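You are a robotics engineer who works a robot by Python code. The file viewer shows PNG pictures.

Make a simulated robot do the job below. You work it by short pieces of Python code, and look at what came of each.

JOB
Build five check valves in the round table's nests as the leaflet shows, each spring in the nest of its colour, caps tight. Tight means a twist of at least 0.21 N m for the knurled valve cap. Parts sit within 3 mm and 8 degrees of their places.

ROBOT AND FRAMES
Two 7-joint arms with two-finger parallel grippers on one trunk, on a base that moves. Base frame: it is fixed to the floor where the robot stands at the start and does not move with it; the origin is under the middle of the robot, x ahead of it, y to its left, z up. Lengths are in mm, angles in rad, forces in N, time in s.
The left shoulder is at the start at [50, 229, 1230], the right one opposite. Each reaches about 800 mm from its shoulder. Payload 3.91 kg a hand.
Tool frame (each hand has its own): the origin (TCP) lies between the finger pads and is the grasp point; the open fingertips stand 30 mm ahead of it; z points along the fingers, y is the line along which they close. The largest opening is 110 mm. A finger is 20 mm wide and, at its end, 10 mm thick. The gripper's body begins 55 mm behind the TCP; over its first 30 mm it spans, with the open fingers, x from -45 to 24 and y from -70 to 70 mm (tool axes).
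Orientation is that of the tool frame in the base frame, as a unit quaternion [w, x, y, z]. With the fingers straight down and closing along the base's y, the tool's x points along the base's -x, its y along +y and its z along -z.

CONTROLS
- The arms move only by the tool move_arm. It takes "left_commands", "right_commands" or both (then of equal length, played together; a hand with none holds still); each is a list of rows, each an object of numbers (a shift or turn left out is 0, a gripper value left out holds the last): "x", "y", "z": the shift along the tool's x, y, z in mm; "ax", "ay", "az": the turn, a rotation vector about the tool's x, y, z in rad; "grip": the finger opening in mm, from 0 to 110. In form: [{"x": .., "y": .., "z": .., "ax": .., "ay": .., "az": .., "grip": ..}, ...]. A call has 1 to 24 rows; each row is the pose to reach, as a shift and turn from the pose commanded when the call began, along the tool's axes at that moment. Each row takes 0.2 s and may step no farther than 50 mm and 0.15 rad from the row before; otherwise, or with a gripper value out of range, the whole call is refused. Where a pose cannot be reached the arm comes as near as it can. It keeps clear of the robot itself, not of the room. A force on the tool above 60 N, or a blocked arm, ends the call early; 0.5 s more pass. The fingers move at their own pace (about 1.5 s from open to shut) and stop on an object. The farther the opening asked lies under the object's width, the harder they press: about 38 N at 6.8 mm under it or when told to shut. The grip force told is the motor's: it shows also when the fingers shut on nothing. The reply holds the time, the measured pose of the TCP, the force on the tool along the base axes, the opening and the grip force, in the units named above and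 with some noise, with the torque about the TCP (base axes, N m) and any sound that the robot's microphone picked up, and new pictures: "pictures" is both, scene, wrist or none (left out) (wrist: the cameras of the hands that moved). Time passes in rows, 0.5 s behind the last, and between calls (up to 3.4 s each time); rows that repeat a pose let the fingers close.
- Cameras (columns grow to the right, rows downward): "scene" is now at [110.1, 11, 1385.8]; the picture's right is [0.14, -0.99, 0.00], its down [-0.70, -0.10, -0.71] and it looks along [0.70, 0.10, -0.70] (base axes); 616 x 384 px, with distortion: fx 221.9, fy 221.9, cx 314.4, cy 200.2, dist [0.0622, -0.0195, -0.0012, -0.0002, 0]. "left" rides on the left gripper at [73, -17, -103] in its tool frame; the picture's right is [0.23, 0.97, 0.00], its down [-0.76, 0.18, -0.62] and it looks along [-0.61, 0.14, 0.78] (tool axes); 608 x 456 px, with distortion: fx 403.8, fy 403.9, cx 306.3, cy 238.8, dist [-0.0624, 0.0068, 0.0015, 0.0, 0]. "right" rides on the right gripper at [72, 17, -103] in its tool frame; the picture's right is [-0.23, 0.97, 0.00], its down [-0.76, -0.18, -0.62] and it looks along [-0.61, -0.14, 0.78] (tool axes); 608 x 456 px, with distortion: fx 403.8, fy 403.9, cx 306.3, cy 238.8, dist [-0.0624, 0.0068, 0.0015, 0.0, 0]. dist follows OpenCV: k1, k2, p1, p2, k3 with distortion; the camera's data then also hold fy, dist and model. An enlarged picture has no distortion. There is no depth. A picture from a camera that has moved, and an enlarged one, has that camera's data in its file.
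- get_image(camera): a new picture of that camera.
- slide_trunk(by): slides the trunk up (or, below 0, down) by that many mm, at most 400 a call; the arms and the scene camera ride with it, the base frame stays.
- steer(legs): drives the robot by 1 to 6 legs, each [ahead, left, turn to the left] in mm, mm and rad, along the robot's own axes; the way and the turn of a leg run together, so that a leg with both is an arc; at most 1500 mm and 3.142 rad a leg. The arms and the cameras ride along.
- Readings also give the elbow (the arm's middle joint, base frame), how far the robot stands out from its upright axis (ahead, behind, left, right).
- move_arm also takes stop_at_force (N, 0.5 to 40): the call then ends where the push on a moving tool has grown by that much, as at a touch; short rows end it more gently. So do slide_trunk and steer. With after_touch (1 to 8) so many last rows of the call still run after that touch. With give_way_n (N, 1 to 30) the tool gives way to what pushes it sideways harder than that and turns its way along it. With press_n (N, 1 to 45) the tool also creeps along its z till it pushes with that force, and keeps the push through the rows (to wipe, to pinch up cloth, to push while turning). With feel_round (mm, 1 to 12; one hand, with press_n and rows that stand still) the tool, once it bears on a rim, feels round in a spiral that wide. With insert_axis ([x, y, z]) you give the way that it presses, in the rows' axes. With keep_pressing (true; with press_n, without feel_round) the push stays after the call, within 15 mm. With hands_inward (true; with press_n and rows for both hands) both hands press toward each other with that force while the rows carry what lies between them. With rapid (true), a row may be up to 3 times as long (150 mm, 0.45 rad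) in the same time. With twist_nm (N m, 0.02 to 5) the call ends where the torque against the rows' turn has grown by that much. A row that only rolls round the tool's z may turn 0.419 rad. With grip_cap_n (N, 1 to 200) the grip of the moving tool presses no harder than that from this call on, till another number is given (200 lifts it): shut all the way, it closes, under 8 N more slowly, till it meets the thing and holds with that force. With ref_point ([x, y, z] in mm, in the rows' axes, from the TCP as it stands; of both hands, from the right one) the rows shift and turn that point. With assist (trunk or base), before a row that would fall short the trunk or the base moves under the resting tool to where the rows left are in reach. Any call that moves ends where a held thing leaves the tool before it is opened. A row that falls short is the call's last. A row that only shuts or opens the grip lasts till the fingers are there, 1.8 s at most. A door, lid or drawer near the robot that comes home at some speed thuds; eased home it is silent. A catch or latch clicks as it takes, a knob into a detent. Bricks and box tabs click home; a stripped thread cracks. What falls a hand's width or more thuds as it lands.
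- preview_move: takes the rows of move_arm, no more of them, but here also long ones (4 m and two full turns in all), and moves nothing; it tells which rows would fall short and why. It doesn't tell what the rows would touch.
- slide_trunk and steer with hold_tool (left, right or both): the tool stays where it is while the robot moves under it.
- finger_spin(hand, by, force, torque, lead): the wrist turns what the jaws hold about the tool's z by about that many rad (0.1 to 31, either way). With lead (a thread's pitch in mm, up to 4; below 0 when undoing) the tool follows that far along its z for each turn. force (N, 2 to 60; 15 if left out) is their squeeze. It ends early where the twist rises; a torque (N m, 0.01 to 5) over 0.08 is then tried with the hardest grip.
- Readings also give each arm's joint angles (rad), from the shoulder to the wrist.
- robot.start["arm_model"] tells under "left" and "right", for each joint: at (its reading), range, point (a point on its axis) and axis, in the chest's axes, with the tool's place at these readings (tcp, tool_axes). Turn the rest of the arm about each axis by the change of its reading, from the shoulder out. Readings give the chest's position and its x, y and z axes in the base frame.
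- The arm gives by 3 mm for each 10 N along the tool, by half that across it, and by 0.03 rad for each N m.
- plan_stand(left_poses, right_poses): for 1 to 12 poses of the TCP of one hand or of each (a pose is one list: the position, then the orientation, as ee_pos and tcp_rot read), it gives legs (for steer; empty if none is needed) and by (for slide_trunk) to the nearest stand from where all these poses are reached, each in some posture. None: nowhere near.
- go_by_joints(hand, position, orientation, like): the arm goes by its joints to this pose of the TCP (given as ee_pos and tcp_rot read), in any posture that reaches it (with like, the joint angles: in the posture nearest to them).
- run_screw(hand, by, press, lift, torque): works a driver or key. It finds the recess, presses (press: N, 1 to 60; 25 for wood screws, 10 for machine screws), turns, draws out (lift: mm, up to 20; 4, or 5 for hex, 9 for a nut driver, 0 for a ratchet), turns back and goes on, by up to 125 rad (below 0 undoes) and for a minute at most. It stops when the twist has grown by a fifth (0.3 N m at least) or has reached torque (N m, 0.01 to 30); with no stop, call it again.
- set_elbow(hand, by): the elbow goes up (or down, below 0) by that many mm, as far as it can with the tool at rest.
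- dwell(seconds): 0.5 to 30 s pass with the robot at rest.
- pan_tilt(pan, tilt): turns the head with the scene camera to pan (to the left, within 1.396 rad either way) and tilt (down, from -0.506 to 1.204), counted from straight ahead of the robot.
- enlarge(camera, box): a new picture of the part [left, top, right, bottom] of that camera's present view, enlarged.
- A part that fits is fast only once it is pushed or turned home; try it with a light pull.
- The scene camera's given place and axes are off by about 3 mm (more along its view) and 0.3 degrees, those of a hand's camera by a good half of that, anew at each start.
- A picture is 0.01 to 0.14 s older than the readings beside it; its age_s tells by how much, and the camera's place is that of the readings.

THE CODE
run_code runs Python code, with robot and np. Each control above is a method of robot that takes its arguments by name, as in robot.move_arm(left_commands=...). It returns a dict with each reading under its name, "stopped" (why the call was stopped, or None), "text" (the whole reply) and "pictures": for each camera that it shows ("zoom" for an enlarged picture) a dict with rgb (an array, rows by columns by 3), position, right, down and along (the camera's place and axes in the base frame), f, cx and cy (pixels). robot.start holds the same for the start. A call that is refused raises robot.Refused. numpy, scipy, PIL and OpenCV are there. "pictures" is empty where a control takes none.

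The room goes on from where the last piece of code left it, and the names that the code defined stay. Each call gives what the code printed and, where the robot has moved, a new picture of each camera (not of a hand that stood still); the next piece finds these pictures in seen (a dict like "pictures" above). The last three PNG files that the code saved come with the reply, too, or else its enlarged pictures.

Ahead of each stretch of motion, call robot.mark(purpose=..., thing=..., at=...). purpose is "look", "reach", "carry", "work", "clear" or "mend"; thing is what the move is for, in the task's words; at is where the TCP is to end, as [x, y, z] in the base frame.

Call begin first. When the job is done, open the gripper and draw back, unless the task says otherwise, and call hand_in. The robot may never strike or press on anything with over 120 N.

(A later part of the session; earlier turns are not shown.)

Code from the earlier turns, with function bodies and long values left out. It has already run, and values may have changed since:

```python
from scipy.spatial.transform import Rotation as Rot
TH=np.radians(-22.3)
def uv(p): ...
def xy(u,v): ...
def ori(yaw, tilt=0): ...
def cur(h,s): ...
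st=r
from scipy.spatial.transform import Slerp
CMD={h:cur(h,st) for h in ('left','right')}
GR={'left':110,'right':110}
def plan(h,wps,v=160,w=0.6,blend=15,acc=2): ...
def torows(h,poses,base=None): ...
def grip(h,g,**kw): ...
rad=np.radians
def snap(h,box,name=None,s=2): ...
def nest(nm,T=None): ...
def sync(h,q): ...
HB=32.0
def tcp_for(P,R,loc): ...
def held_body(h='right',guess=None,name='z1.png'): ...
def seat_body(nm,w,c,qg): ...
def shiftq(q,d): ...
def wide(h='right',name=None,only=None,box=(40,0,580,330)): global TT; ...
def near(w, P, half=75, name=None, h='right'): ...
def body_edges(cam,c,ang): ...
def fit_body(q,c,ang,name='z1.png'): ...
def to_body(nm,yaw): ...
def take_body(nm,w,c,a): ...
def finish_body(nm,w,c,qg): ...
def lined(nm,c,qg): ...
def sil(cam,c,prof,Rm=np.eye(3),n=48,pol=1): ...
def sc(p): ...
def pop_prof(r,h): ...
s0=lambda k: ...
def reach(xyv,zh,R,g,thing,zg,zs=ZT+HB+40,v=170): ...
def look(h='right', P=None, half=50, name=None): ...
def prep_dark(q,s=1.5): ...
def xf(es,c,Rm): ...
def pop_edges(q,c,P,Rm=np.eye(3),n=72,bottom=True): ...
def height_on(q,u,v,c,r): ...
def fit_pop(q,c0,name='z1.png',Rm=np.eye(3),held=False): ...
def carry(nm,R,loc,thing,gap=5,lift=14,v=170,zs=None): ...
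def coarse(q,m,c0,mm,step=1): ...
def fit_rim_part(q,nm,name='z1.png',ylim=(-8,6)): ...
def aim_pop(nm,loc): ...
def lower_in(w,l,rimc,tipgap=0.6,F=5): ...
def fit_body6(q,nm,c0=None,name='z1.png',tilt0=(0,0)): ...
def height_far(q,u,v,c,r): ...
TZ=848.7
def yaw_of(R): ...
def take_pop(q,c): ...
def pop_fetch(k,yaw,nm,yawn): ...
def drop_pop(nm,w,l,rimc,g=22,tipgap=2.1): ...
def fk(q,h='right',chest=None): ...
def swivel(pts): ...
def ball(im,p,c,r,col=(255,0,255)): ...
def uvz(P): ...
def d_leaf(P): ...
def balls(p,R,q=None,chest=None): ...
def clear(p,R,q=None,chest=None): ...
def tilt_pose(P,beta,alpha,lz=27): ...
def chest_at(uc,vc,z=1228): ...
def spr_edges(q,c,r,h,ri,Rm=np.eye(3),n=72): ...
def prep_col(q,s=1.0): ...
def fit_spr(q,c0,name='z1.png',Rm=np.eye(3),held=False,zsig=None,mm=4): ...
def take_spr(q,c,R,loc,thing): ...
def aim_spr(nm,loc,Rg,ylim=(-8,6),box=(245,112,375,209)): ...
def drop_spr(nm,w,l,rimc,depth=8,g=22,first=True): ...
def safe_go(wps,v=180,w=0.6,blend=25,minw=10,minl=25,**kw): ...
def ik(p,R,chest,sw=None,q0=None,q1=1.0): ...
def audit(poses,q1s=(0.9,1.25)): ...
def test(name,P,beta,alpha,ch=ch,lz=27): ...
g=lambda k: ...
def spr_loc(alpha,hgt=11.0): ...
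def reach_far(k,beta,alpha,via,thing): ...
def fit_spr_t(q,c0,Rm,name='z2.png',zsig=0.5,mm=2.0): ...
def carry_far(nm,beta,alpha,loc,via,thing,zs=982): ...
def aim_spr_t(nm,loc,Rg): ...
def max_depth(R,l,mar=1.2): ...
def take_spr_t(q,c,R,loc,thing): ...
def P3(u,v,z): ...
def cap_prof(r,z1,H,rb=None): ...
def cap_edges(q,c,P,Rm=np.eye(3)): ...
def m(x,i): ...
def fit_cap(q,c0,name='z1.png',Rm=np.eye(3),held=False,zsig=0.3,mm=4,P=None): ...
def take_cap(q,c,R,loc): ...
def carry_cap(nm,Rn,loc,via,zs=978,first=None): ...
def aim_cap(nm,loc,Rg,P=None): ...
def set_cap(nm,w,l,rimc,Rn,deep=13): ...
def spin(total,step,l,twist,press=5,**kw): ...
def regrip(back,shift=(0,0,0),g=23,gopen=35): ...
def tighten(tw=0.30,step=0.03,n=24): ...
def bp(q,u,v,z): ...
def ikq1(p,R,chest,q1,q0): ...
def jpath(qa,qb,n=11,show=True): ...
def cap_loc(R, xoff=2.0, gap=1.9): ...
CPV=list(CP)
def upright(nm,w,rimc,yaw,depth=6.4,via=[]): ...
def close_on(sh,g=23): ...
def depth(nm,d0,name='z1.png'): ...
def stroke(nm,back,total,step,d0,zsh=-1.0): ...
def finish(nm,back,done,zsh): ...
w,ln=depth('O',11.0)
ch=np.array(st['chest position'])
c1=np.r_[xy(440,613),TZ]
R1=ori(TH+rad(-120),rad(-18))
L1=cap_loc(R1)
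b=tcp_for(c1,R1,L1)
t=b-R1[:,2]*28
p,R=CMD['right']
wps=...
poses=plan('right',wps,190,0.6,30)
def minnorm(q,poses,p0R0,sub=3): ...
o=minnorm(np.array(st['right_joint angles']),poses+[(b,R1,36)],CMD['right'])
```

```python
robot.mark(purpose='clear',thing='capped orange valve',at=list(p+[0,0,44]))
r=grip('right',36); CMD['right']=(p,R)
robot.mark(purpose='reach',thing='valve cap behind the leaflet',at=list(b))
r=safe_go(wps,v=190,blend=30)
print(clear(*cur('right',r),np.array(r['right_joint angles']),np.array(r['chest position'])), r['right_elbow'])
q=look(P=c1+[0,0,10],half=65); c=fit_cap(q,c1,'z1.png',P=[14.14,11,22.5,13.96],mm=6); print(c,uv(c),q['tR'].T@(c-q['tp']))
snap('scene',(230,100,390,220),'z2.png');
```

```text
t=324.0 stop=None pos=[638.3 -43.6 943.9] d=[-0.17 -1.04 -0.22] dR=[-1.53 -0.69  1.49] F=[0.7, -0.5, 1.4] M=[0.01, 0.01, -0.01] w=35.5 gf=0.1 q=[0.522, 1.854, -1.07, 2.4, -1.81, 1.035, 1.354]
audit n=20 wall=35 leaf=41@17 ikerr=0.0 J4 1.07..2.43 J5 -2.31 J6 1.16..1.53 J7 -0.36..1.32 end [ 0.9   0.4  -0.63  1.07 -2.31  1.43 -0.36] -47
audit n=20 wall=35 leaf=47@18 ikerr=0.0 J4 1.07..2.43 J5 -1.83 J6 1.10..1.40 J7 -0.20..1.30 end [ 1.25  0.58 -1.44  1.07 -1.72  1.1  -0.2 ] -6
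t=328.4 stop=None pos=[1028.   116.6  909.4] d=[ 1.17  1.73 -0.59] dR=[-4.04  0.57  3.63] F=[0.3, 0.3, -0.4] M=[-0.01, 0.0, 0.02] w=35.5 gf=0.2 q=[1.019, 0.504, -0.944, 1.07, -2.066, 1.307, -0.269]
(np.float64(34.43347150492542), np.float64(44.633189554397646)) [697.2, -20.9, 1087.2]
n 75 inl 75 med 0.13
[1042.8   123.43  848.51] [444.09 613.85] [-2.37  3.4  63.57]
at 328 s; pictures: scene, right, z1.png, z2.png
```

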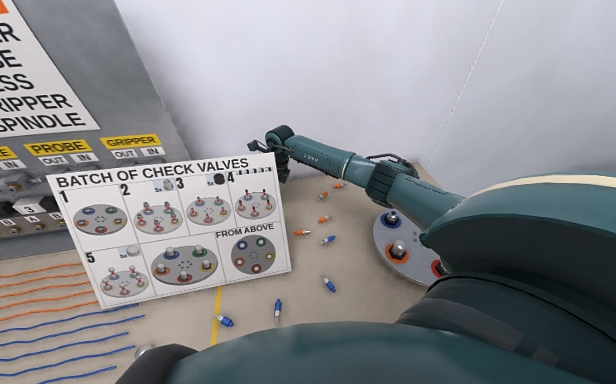

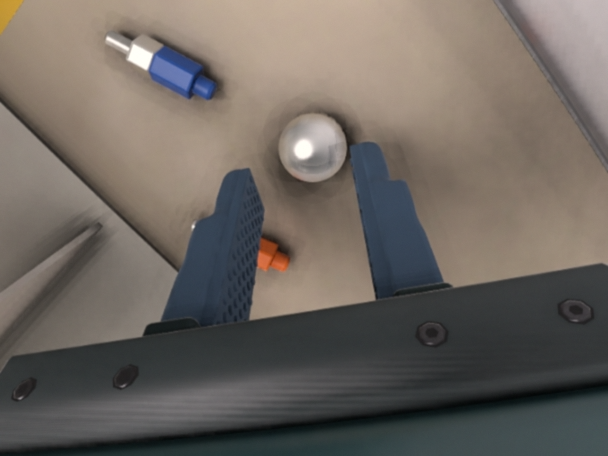

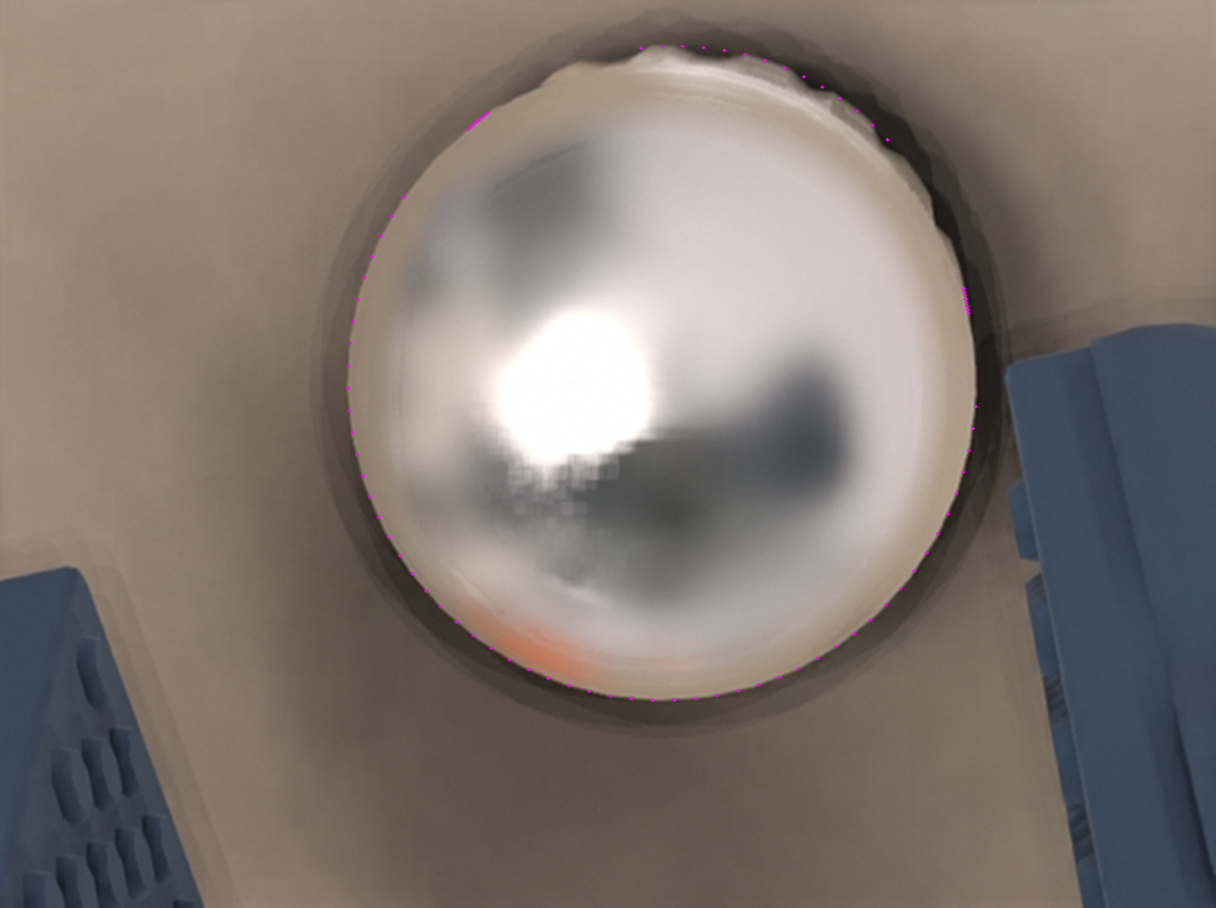

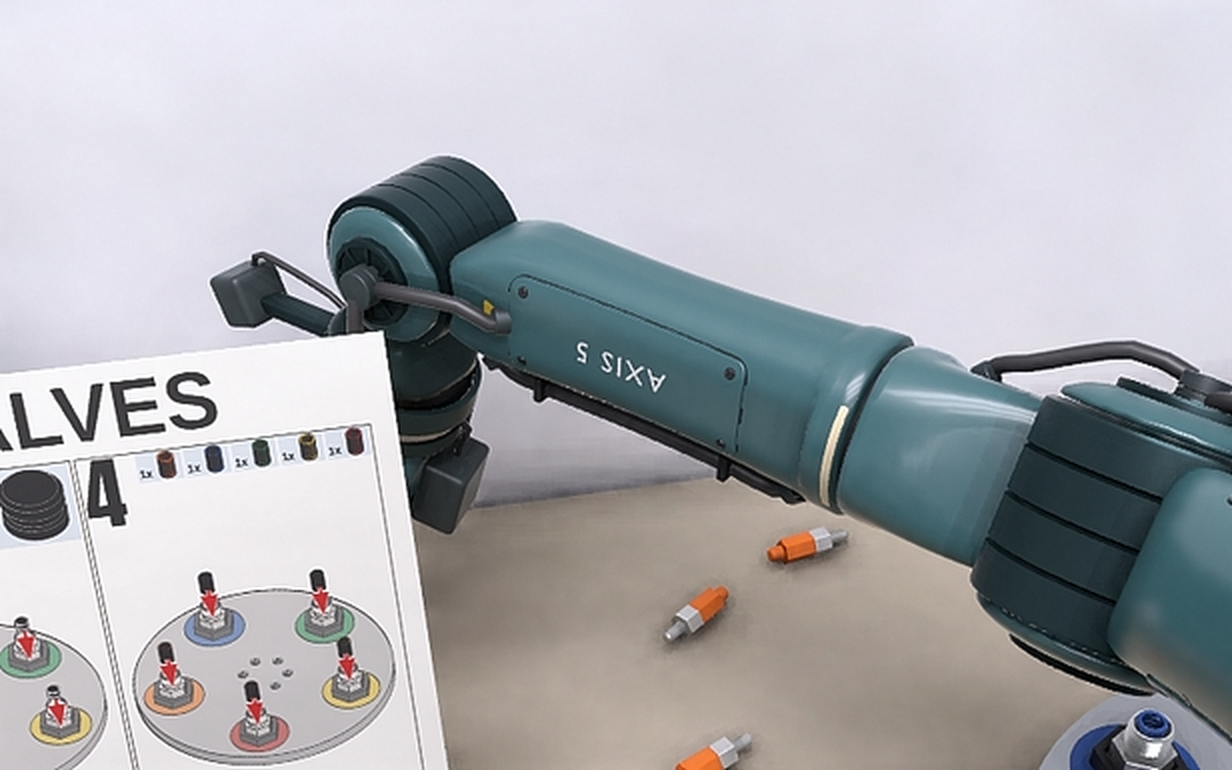

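```python
CP=[14.14,11,22.5,13.96]
l1=take_cap(q,c+[0,0,0.4],R1,L1)
CP=CPV
```

```text
t=330.1 stop=None pos=[1035.7  119.5  882.8] d=[-2.08  0.11 -0.78] dR=[ 4.08 -2.93  0.48] F=[-0.4, 0.0, 0.2] M=[-0.01, 0.02, 0.02] w=35.5 gf=0.0 q=[1.016, 0.447, -0.953, 0.942, -2.068, 1.237, -0.33]
t=330.9 stop=None pos=[1035.7  119.7  882.6] d=[-2.08  0.31 -0.98] dR=[ 4.08 -2.93  0.48] F=[-0.1, 0.5, -0.5] M=[0.02, -0.02, 0.01] w=26.6 gf=18.4 q=[1.016, 0.447, -0.953, 0.944, -2.068, 1.237, -0.33]
n 24 inl 20 med 0.29
in tool [-4.32 -0.15 35.31]
at 331 s; pictures: scene, right, z3.png
```

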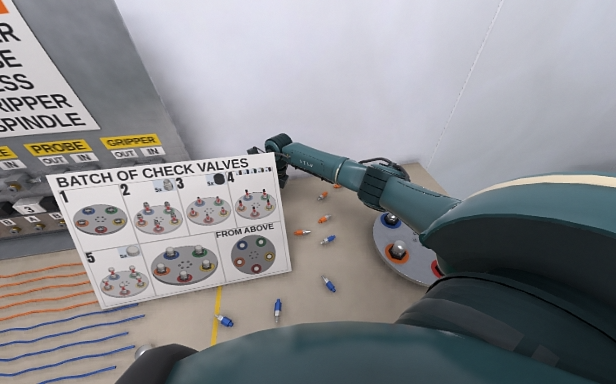

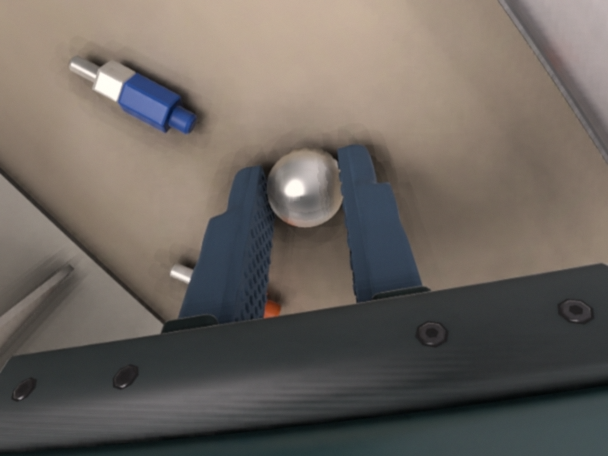

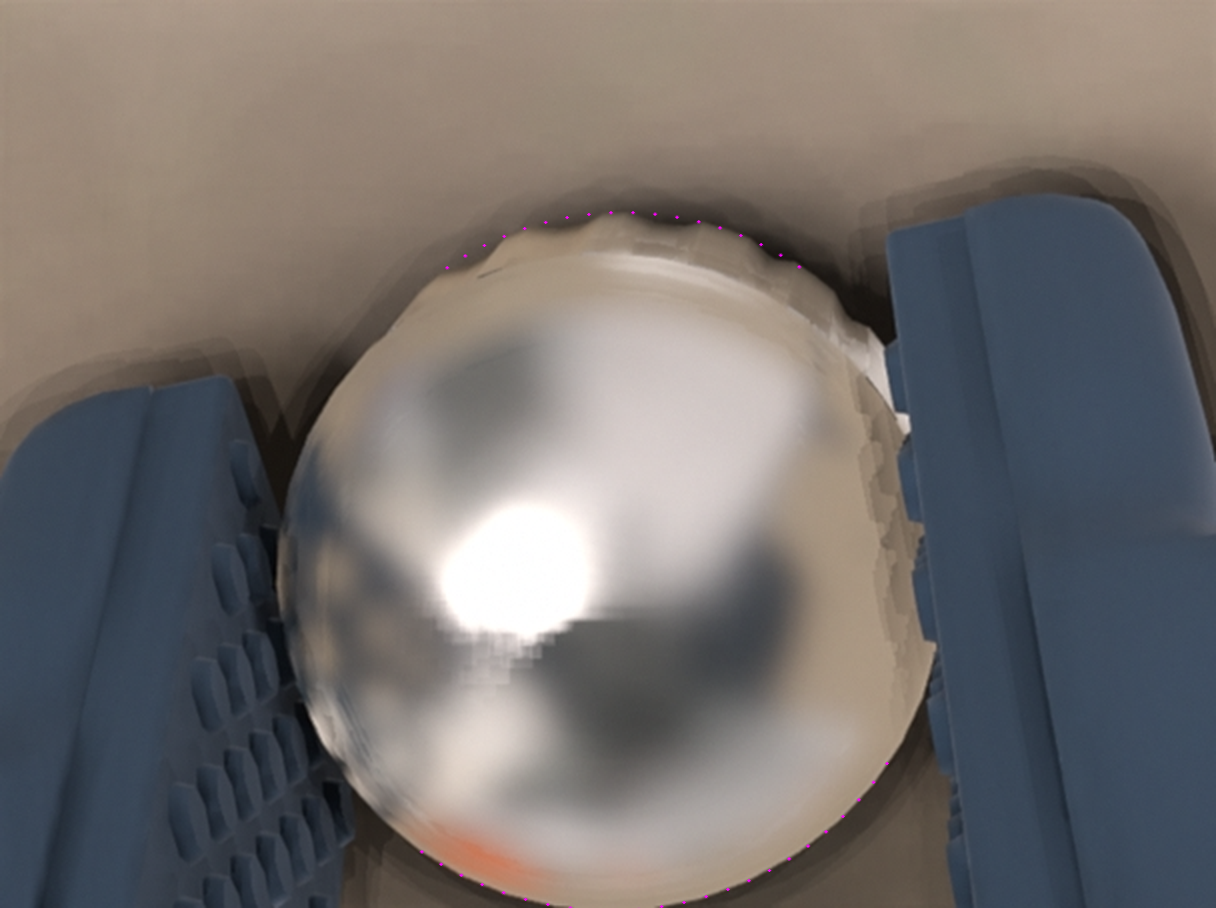

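```python
RB=ori(TH+rad(-35),rad(-18)); print(uv(nest('B')))
hovB=tcp_for(nest('B')+[0,0,HB+6],RB,l1); p,R=CMD['right']
wps=[(p+[0,0,8]-R[:,2]*30,None,None,80),(P3(420,510,960),ori(TH+rad(-115),rad(-18))),(P3(330,370,985),ori(TH+rad(-75),rad(-18))),(np.r_[hovB[:2],980],ori(TH+rad(-40),rad(-18))),(hovB,RB,None,50)]
o=minnorm(np.array(st['right_joint angles']),plan('right',wps,190,0.65,25),CMD['right']); print(o[::3].round(2)); print(o[-1], o[:,7:].min(0))
robot.mark(purpose='carry',thing='valve cap onto the blue valve',at=list(hovB-[0,0,12]))
r=safe_go(wps,v=190,w=0.65,blend=25)
w=wide(name='z2.png'); q=shiftq(snap('right',(220,110,400,245)),w['d'])
c=fit_cap(q,q['tp']+q['tR']@l1,'z1.png',q['tR']@R1.T,True,mm=1.2,P=[14.14,11,22.5,13.96]); l=q['tR'].T@(c-q['tp']); print('in tool',l,'err',nest('B')+[0,0,HB]-c)
```

```text
[235.37 273.35]
[[  1.02   0.45  -0.95   0.96  -2.07   1.26  -0.32  27.46  47.4 ]
 [  1.01   0.62  -0.91   1.19  -2.01   1.37  -0.31  36.8   64.55]
 [  0.92   0.9   -0.83   1.43  -1.81   1.44  -0.58  65.14  97.95]
 [  0.81   1.15  -0.77   1.57  -1.59   1.49  -1.02 105.47 107.99]
 [  0.67   1.4   -0.75   1.68  -1.4    1.49  -1.49 142.37 167.75]
 [  0.56   1.62  -0.81   1.76  -1.28   1.43  -1.96 187.74 240.15]]
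[  0.54   1.59  -0.82   1.75  -1.31   1.42  -2.04 186.87 241.02] [27.46 47.13]
audit n=18 wall=27 leaf=41@1 ikerr=0.0 J4 0.96..1.76 J5 -2.36 J6 1.39..1.49 J7 -2.03..-0.38 end [ 0.9   1.59 -1.17  1.75 -1.32  1.43 -2.03] 11
audit n=18 wall=27 leaf=48@1 ikerr=0.0 J4 0.96..1.76 J5 -1.73 J6 1.04..1.46 J7 -2.03..-0.21 end [ 1.25  1.59 -1.52  1.75 -1.32  1.44 -2.03] 10
t=334.9 stop=None pos=[ 723.1 -117.7  962.9] d=[-1.19  0.36 -0.82] dR=[0.79 1.1  1.3 ] F=[-1.0, 0.5, -1.1] M=[0.01, 0.0, 0.04] w=26.6 gf=19.1 q=[0.541, 1.595, -0.822, 1.747, -1.307, 1.426, -2.039]
n 104 inl 99 med 0.12
shift [ 0.49  0.15 -0.39] phi 13.4 tp [ 724.78 -118.4   962.91] vs cmd [ 0.49 -0.34 -0.81]
n 33 inl 28 med 0.19
in tool [-4.44 -0.1  35.47] err [-0.47  0.11 -5.02]
at 335 s; pictures: scene, right, z2.png, z1.png
```

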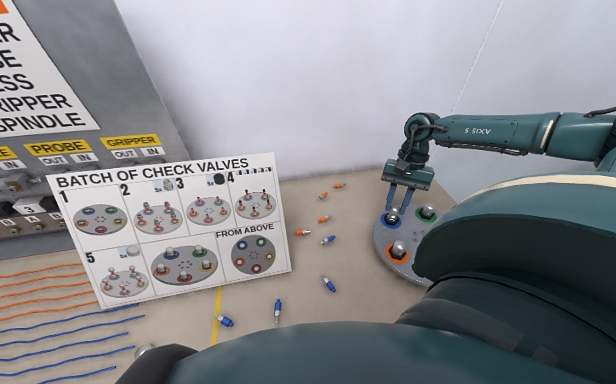

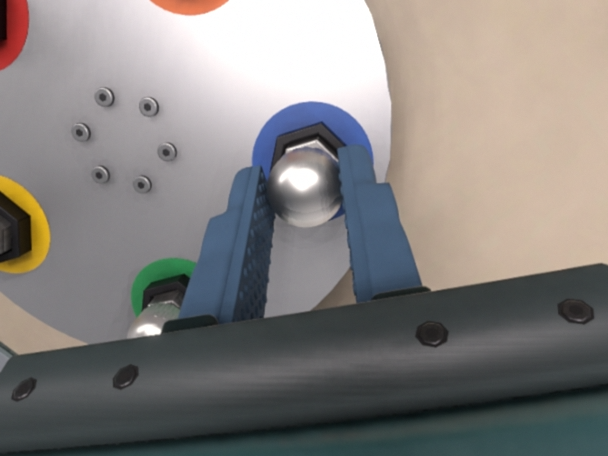

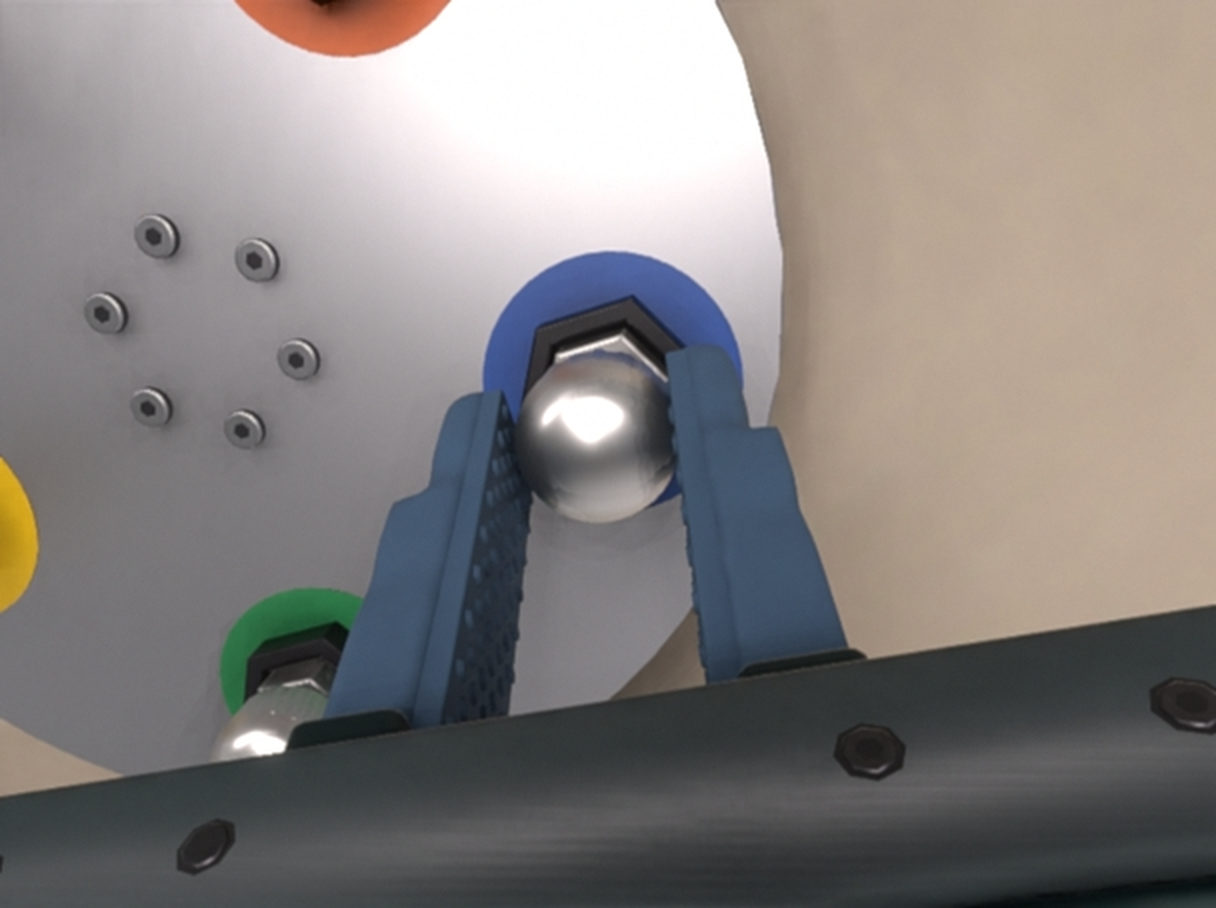

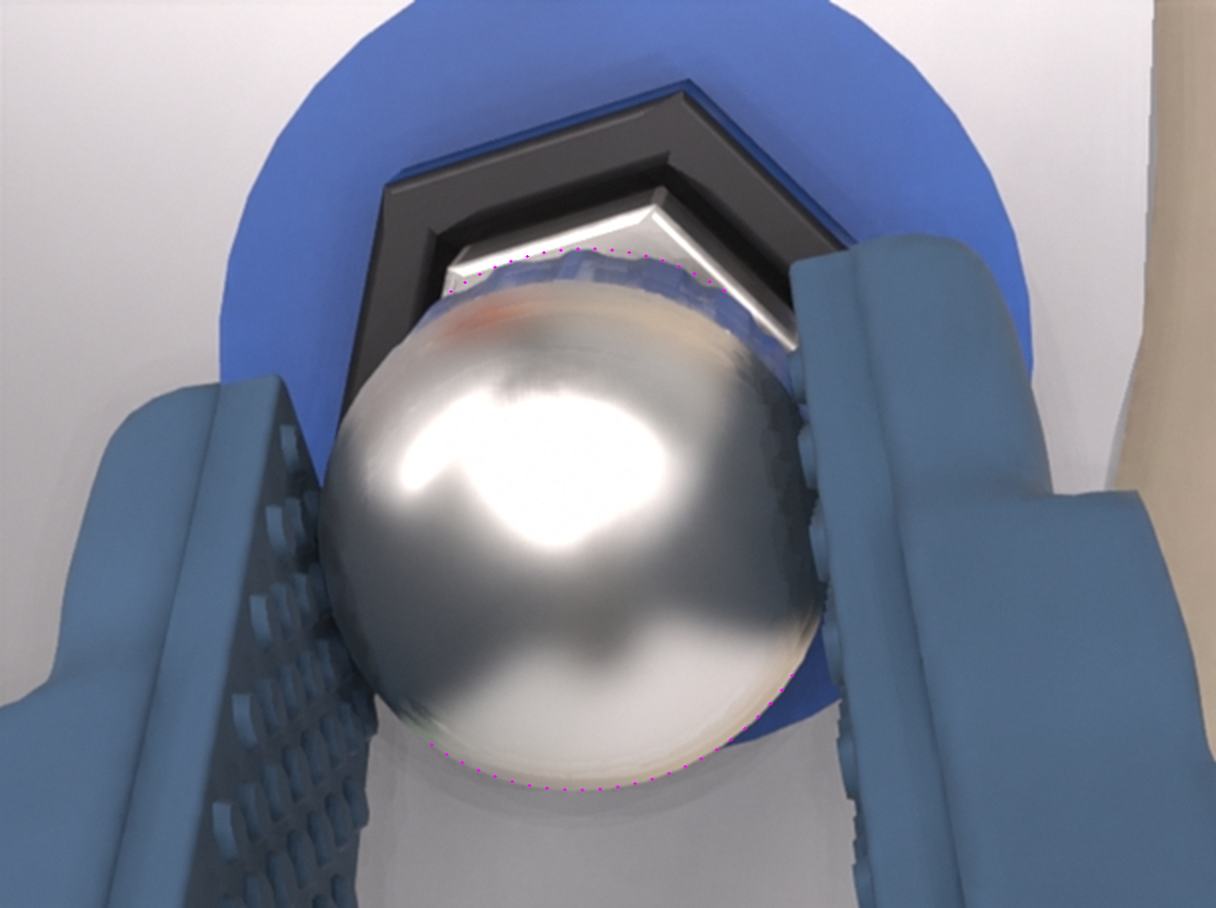

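```python
w,l,rimc=aim_cap('B',l1,R1,P=[14.14,11,22.5,13.96])
assert np.linalg.norm((rimc-nest('B'))[:2])<1.0
lm=(l+l1)/2
r,w,err=set_cap('B',w,lm,rimc,RB)
q=shiftq(snap('right',(220,100,400,235),'z2.png'),w['d'])
```

```text
n 110 inl 104 med 0.12
shift [ 0.49  0.14 -0.4 ] phi 13.39 tp [ 724.78 -118.41  962.9 ] vs cmd [ 0.49 -0.35 -0.82]
n 10 inl 10 med 0.05
n 31 inl 26 med 0.2
body-nest [-0.21  0.18 32.  ] 0.0 in tool [-4.44 -0.12 35.46] err [-0.67  0.29 -5.01]
t=337.2 stop=stopped in row 9 (right hand): the force on the tool changed by as much as was asked; the commanded pose now lies on the row's line, as far along as the tool got pos=[ 724.1 -119.7  951.6] d=[0. 0. 0.] dR=[0. 0. 0.] F=[0.3, 0.1, 0.3] M=[0.02, -0.01, 0.01] w=26.6 gf=18.7 q=[0.525, 1.583, -0.834, 1.737, -1.318, 1.401, -2.046]
n 99 inl 94 med 0.11
shift [ 1.59 -0.47 -0.4 ] phi 13.51 tp [ 724.29 -118.45  951.74] vs cmd [0.19 1.25 0.14]
cap below rim [-0.13  0.36  6.06]
at 337 s; pictures: scene, right, z1.png, z2.png
```

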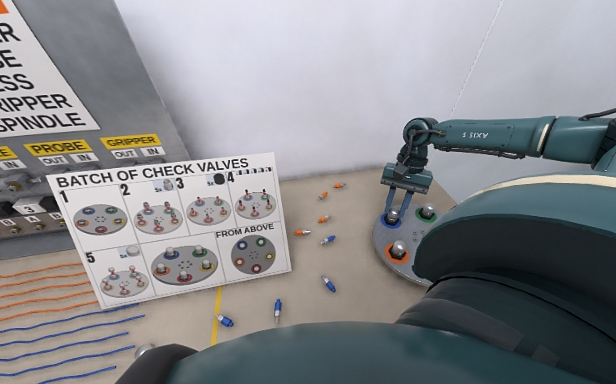

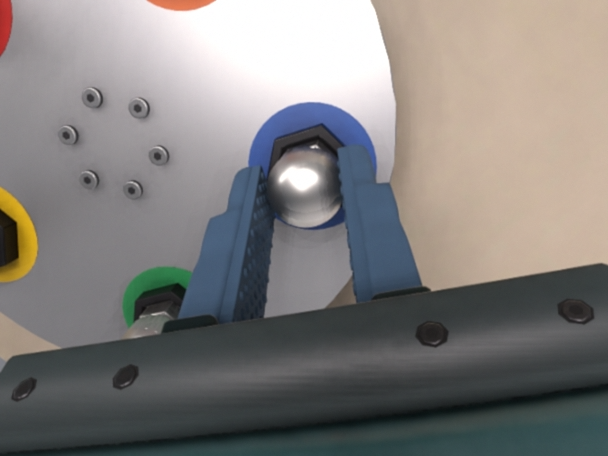

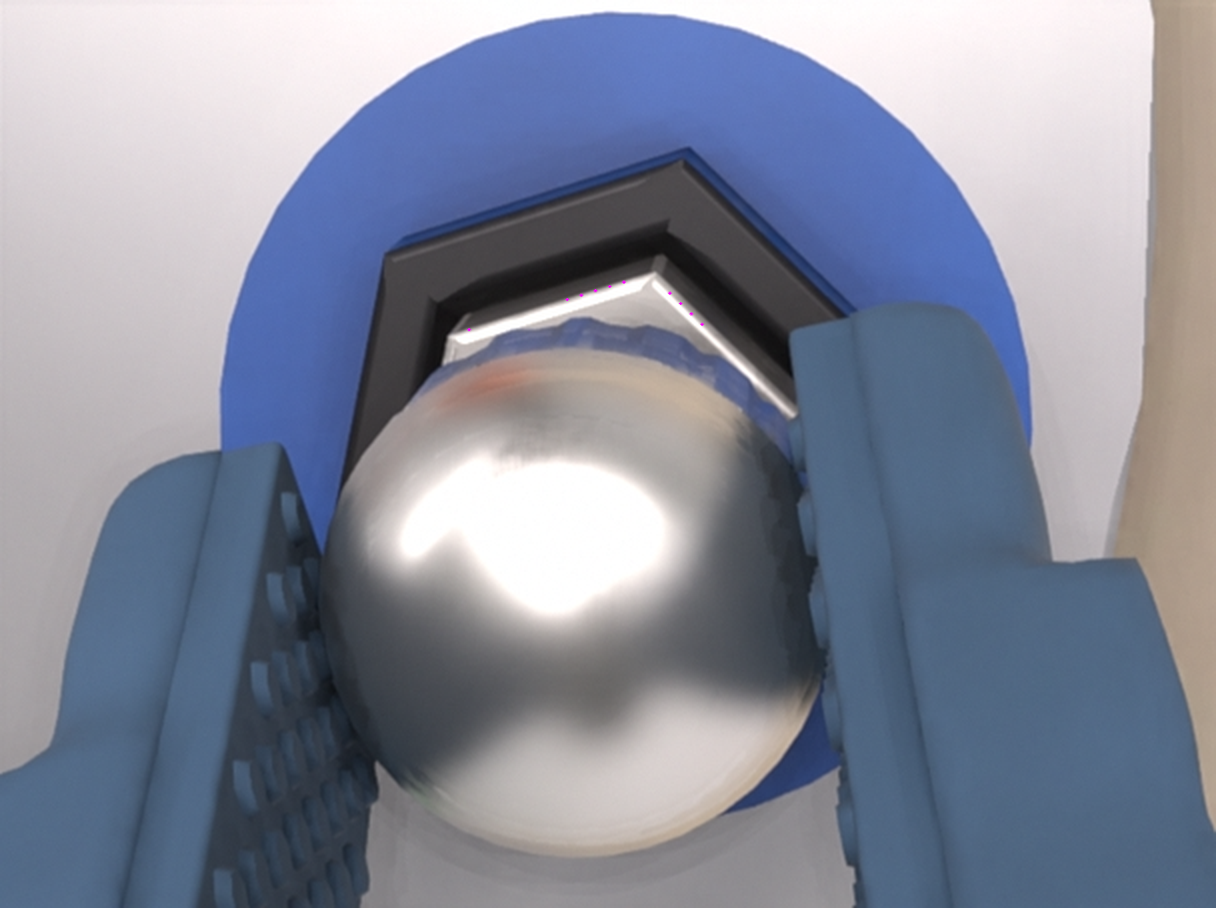

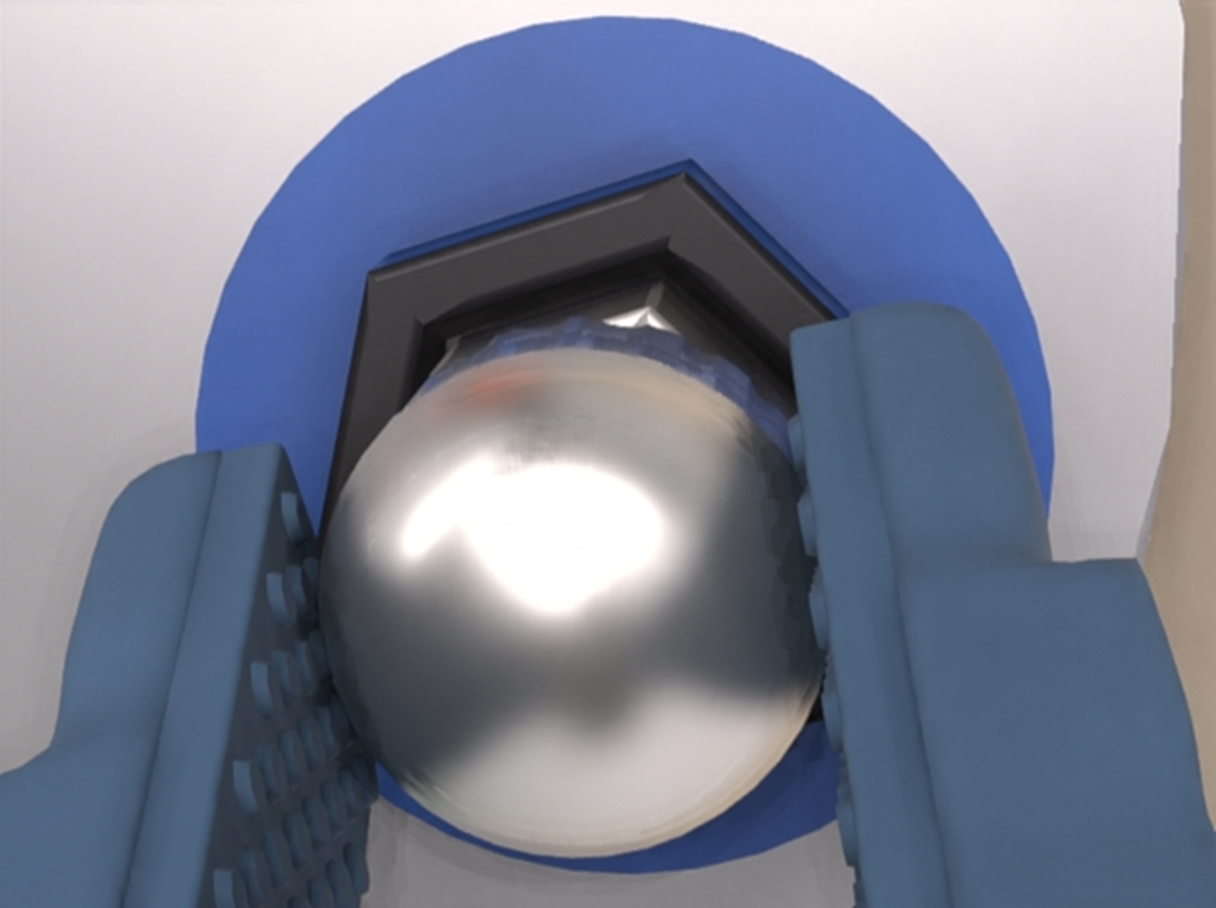

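```python
qq,e=ik(nest('B')+[0,0,59],ori(rad(-35),0),ch,q0=np.array(st['right_joint angles']),q1=0.55); print(qq)
w,l,ln=upright('B',w,rimc,-35)
```

```text
[ 0.55  1.68 -0.92  2.01 -1.64  1.2  -2.16]
t=339.1 stop=None pos=[ 720.  -111.9  949.5] d=[-0.41  0.48 -0.4 ] dR=[0.6  1.91 1.52] F=[-0.4, 0.6, 0.2] M=[0.01, -0.02, 0.01] w=34.3 gf=0.1 q=[0.49, 1.695, -0.866, 2.011, -1.628, 1.19, -2.161]
n 125 inl 124 med 0.13
shift [ 1.17  1.37 -1.26] phi 13.66 tp [ 720.35 -111.47  949.53] vs cmd [-0.07  0.9  -0.37]
n 40 inl 33 med 0.42
cap-nest [ 0.41 -0.51 -6.58] in tool [-1.18 -0.65 33.31] nest axis in tool [-0.55 -0.47 33.13]
at 339 s; pictures: scene, right, z1.png
```

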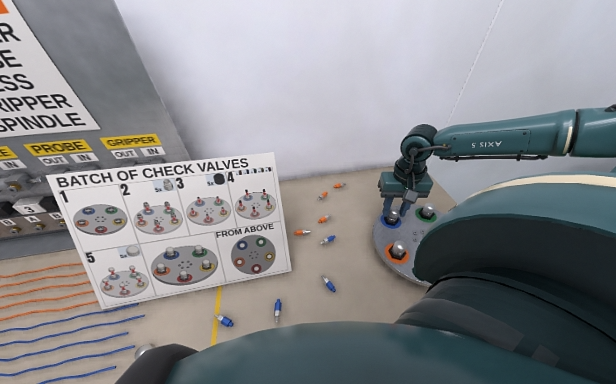

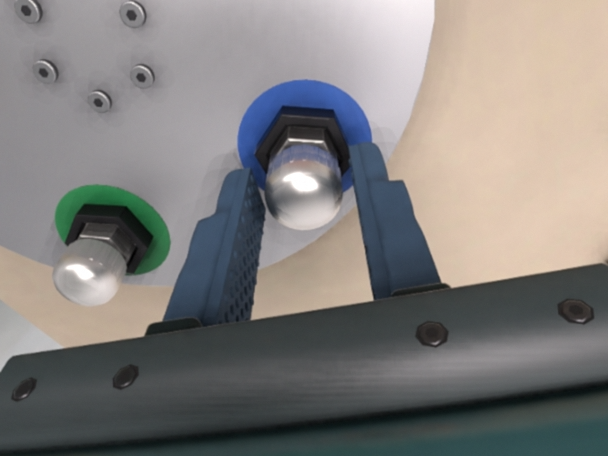

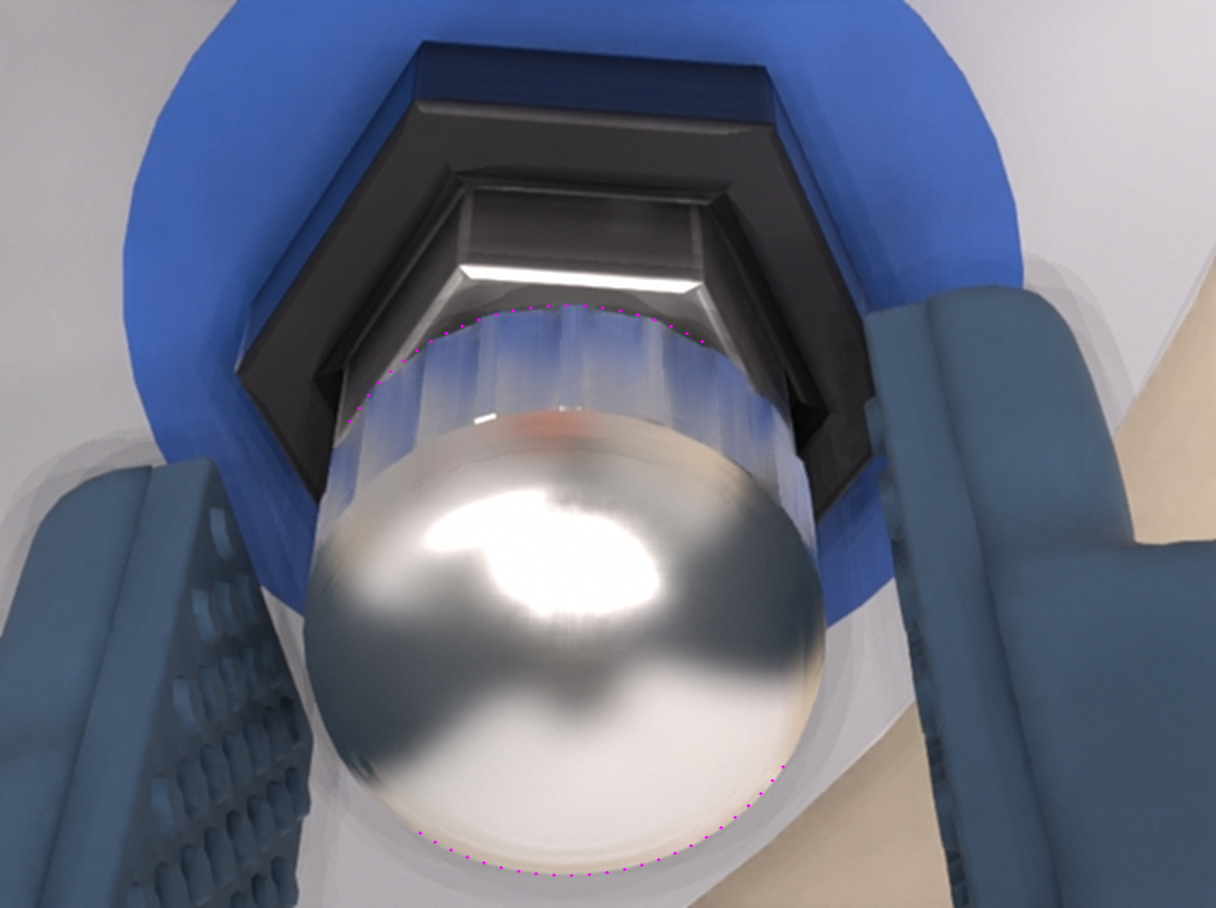

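```python
robot.mark(purpose='work',thing='screw the cap onto the blue valve',at=list(nest('B')+[0,0,54]))
z0=w['tp'][2]
r=close_on([-0.8,-0.45,0])
r=spin(4.9,0.225,[0,0,0],0.12)
w,ln=depth('B',7.7); print('sank',z0-w['tp'][2])
```

```text
t=339.9 stop=None pos=[ 720.3 -113.7  950.4] d=[0. 0. 0.] dR=[0. 0. 0.] F=[-0.4, 1.7, -1.1] M=[0.05, -0.02, -0.03] w=27.1 gf=16.7 q=[0.49, 1.702, -0.871, 2.007, -1.616, 1.176, -2.175]
t=344.8 stop=None pos=[ 719.6 -113.4  948.1] d=[0. 0. 0.] dR=[0. 0. 0.] F=[-1.6, 0.2, 6.4] M=[0.0, 0.09, 0.04] w=26.9 gf=22.1 q=[0.442, 1.705, -0.833, 2.005, -1.62, 1.164, 2.735]
rolled 4.91
n 104 inl 102 med 0.14
shift [ 0.51 -0.79 -1.15] phi 13.51 tp [ 719.54 -113.11  948.55] vs cmd [-0.06  0.29  0.45]
n 34 inl 23 med 0.6
depth 7.9 on axis 7.09 off [0.24 0.51] axis in tool [-0.92 -0.18 33.45] yaw 44.2
sank 0.9845231849512857
at 345 s; pictures: scene, right, z1.png
```

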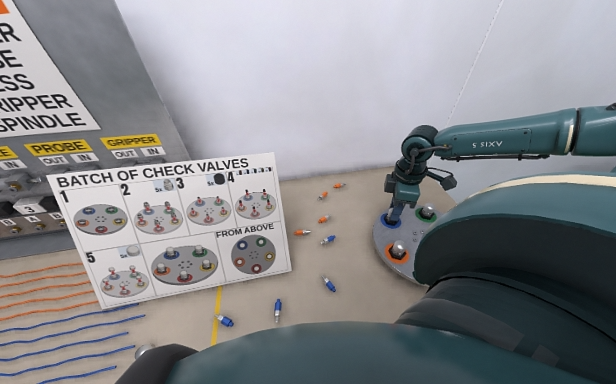

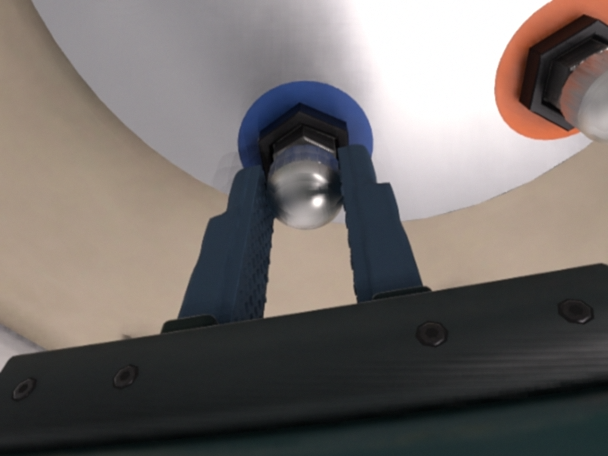

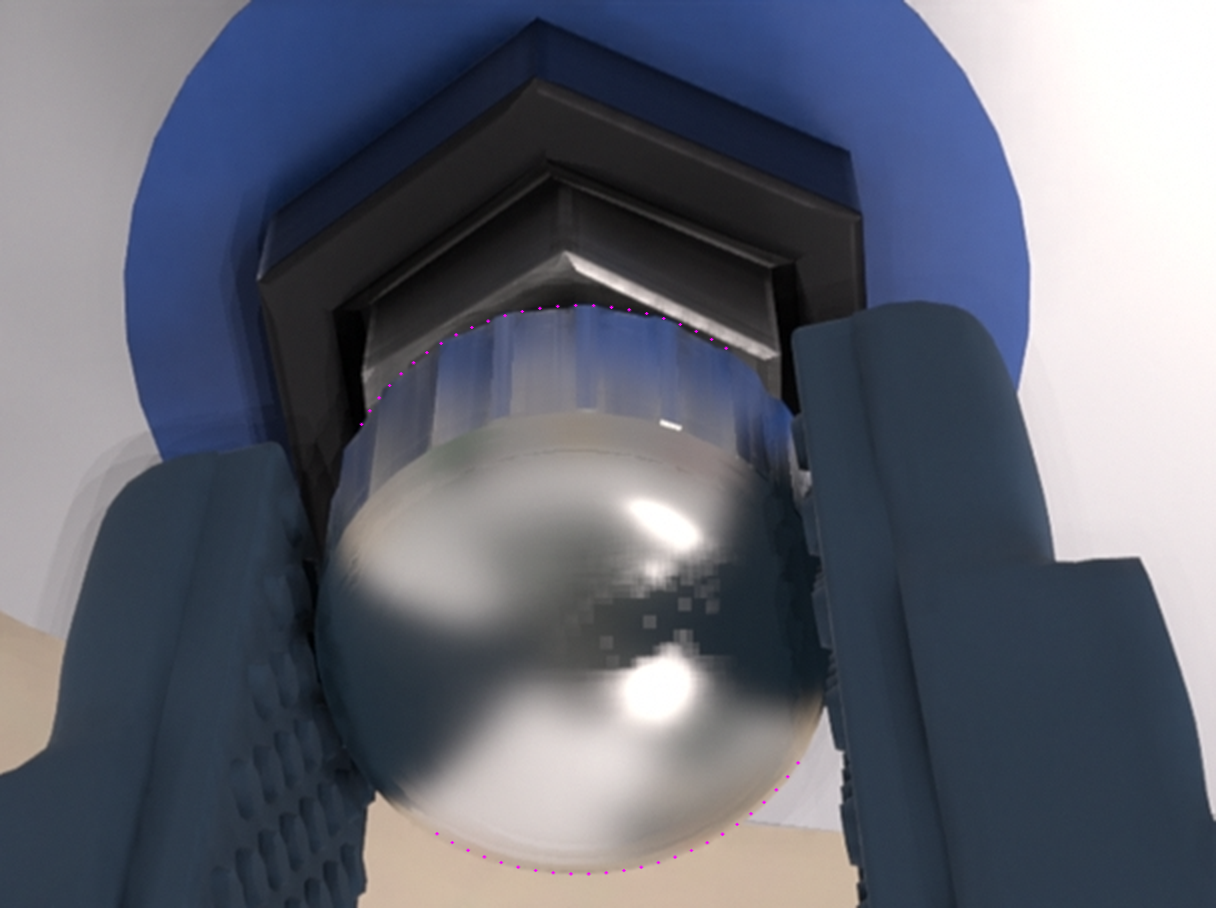

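```python
r=stroke('B',5.3,5.3,0.30,7.7,zsh=-1.6)
if not r['stopped']: r=stroke('B',5.3,5.3,0.30,8.9,zsh=-0.3*max(st['right_ft_force'][2],3))
w,ln=depth('B',10.2)
```

```text
t=349.3 stop=None pos=[ 719.8 -112.5  947.5] d=[0. 0. 0.] dR=[0. 0. 0.] F=[-0.8, 0.5, 0.5] M=[0.01, 0.02, 0.0] w=35.1 gf=0.1 q=[0.347, 1.714, -0.749, 2.005, -1.611, 1.152, -2.573]
n 110 inl 108 med 0.17
shift [2.36 0.34 0.04] phi 13.59 tp [ 720.23 -112.54  947.44] vs cmd [ 0.43 -0.04 -0.06]
axis in tool [-0.19  0.17 32.34]
t=350.0 stop=None pos=[ 719.8 -112.3  947.5] d=[0. 0. 0.] dR=[0. 0. 0.] F=[0.4, 2.0, -0.7] M=[0.11, -0.02, 0.0] w=26.8 gf=18.2 q=[0.347, 1.716, -0.75, 2.005, -1.609, 1.147, -2.567]
t=354.1 stop=None pos=[ 719.5 -113.5  946.2] d=[0. 0. 0.] dR=[0. 0. 0.] F=[-0.5, -0.5, 4.4] M=[0.03, 0.05, 0.01] w=26.8 gf=18.7 q=[0.328, 1.712, -0.735, 2.005, -1.618, 1.147, 2.737]
rolled 5.3
t=358.2 stop=None pos=[ 719.8 -113.1  946.3] d=[0. 0. 0.] dR=[0. 0. 0.] F=[-0.5, 1.0, 0.6] M=[0.01, -0.03, -0.03] w=34.6 gf=0.1 q=[0.257, 1.724, -0.677, 2.004, -1.606, 1.127, -2.569]
n 112 inl 108 med 0.13
shift [-0.05  0.41 -0.93] phi 13.71 tp [ 720.37 -112.48  945.13] vs cmd [ 0.57  0.62 -1.17]
axis in tool [ 0.05  0.26 31.24]
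t=359.0 stop=None pos=[ 719.7 -113.   946.4] d=[0. 0. 0.] dR=[0. 0. 0.] F=[0.1, 2.3, 0.2] M=[0.08, -0.08, 0.03] w=26.9 gf=18.7 q=[0.258, 1.728, -0.681, 2.004, -1.6, 1.122, -2.566]
t=363.1 stop=None pos=[ 719.8 -114.3  944.3] d=[0. 0. 0.] dR=[0. 0. 0.] F=[0.2, 1.5, 7.1] M=[0.02, 0.04, 0.02] w=26.9 gf=18.3 q=[0.26, 1.724, -0.686, 2.005, -1.611, 1.119, 2.744]
rolled 5.31
n 103 inl 102 med 0.16
shift [ 0.91  0.83 -0.91] phi 13.52 tp [ 720.08 -112.5   944.  ] vs cmd [ 0.28  1.8  -0.3 ]
n 38 inl 30 med 0.36
depth 10.23 on axis 9.94 off [0.08 0.2 ] axis in tool [-0.14 -0.18 31.4 ] yaw 44.1
at 363 s; pictures: scene, right, z1.png
```

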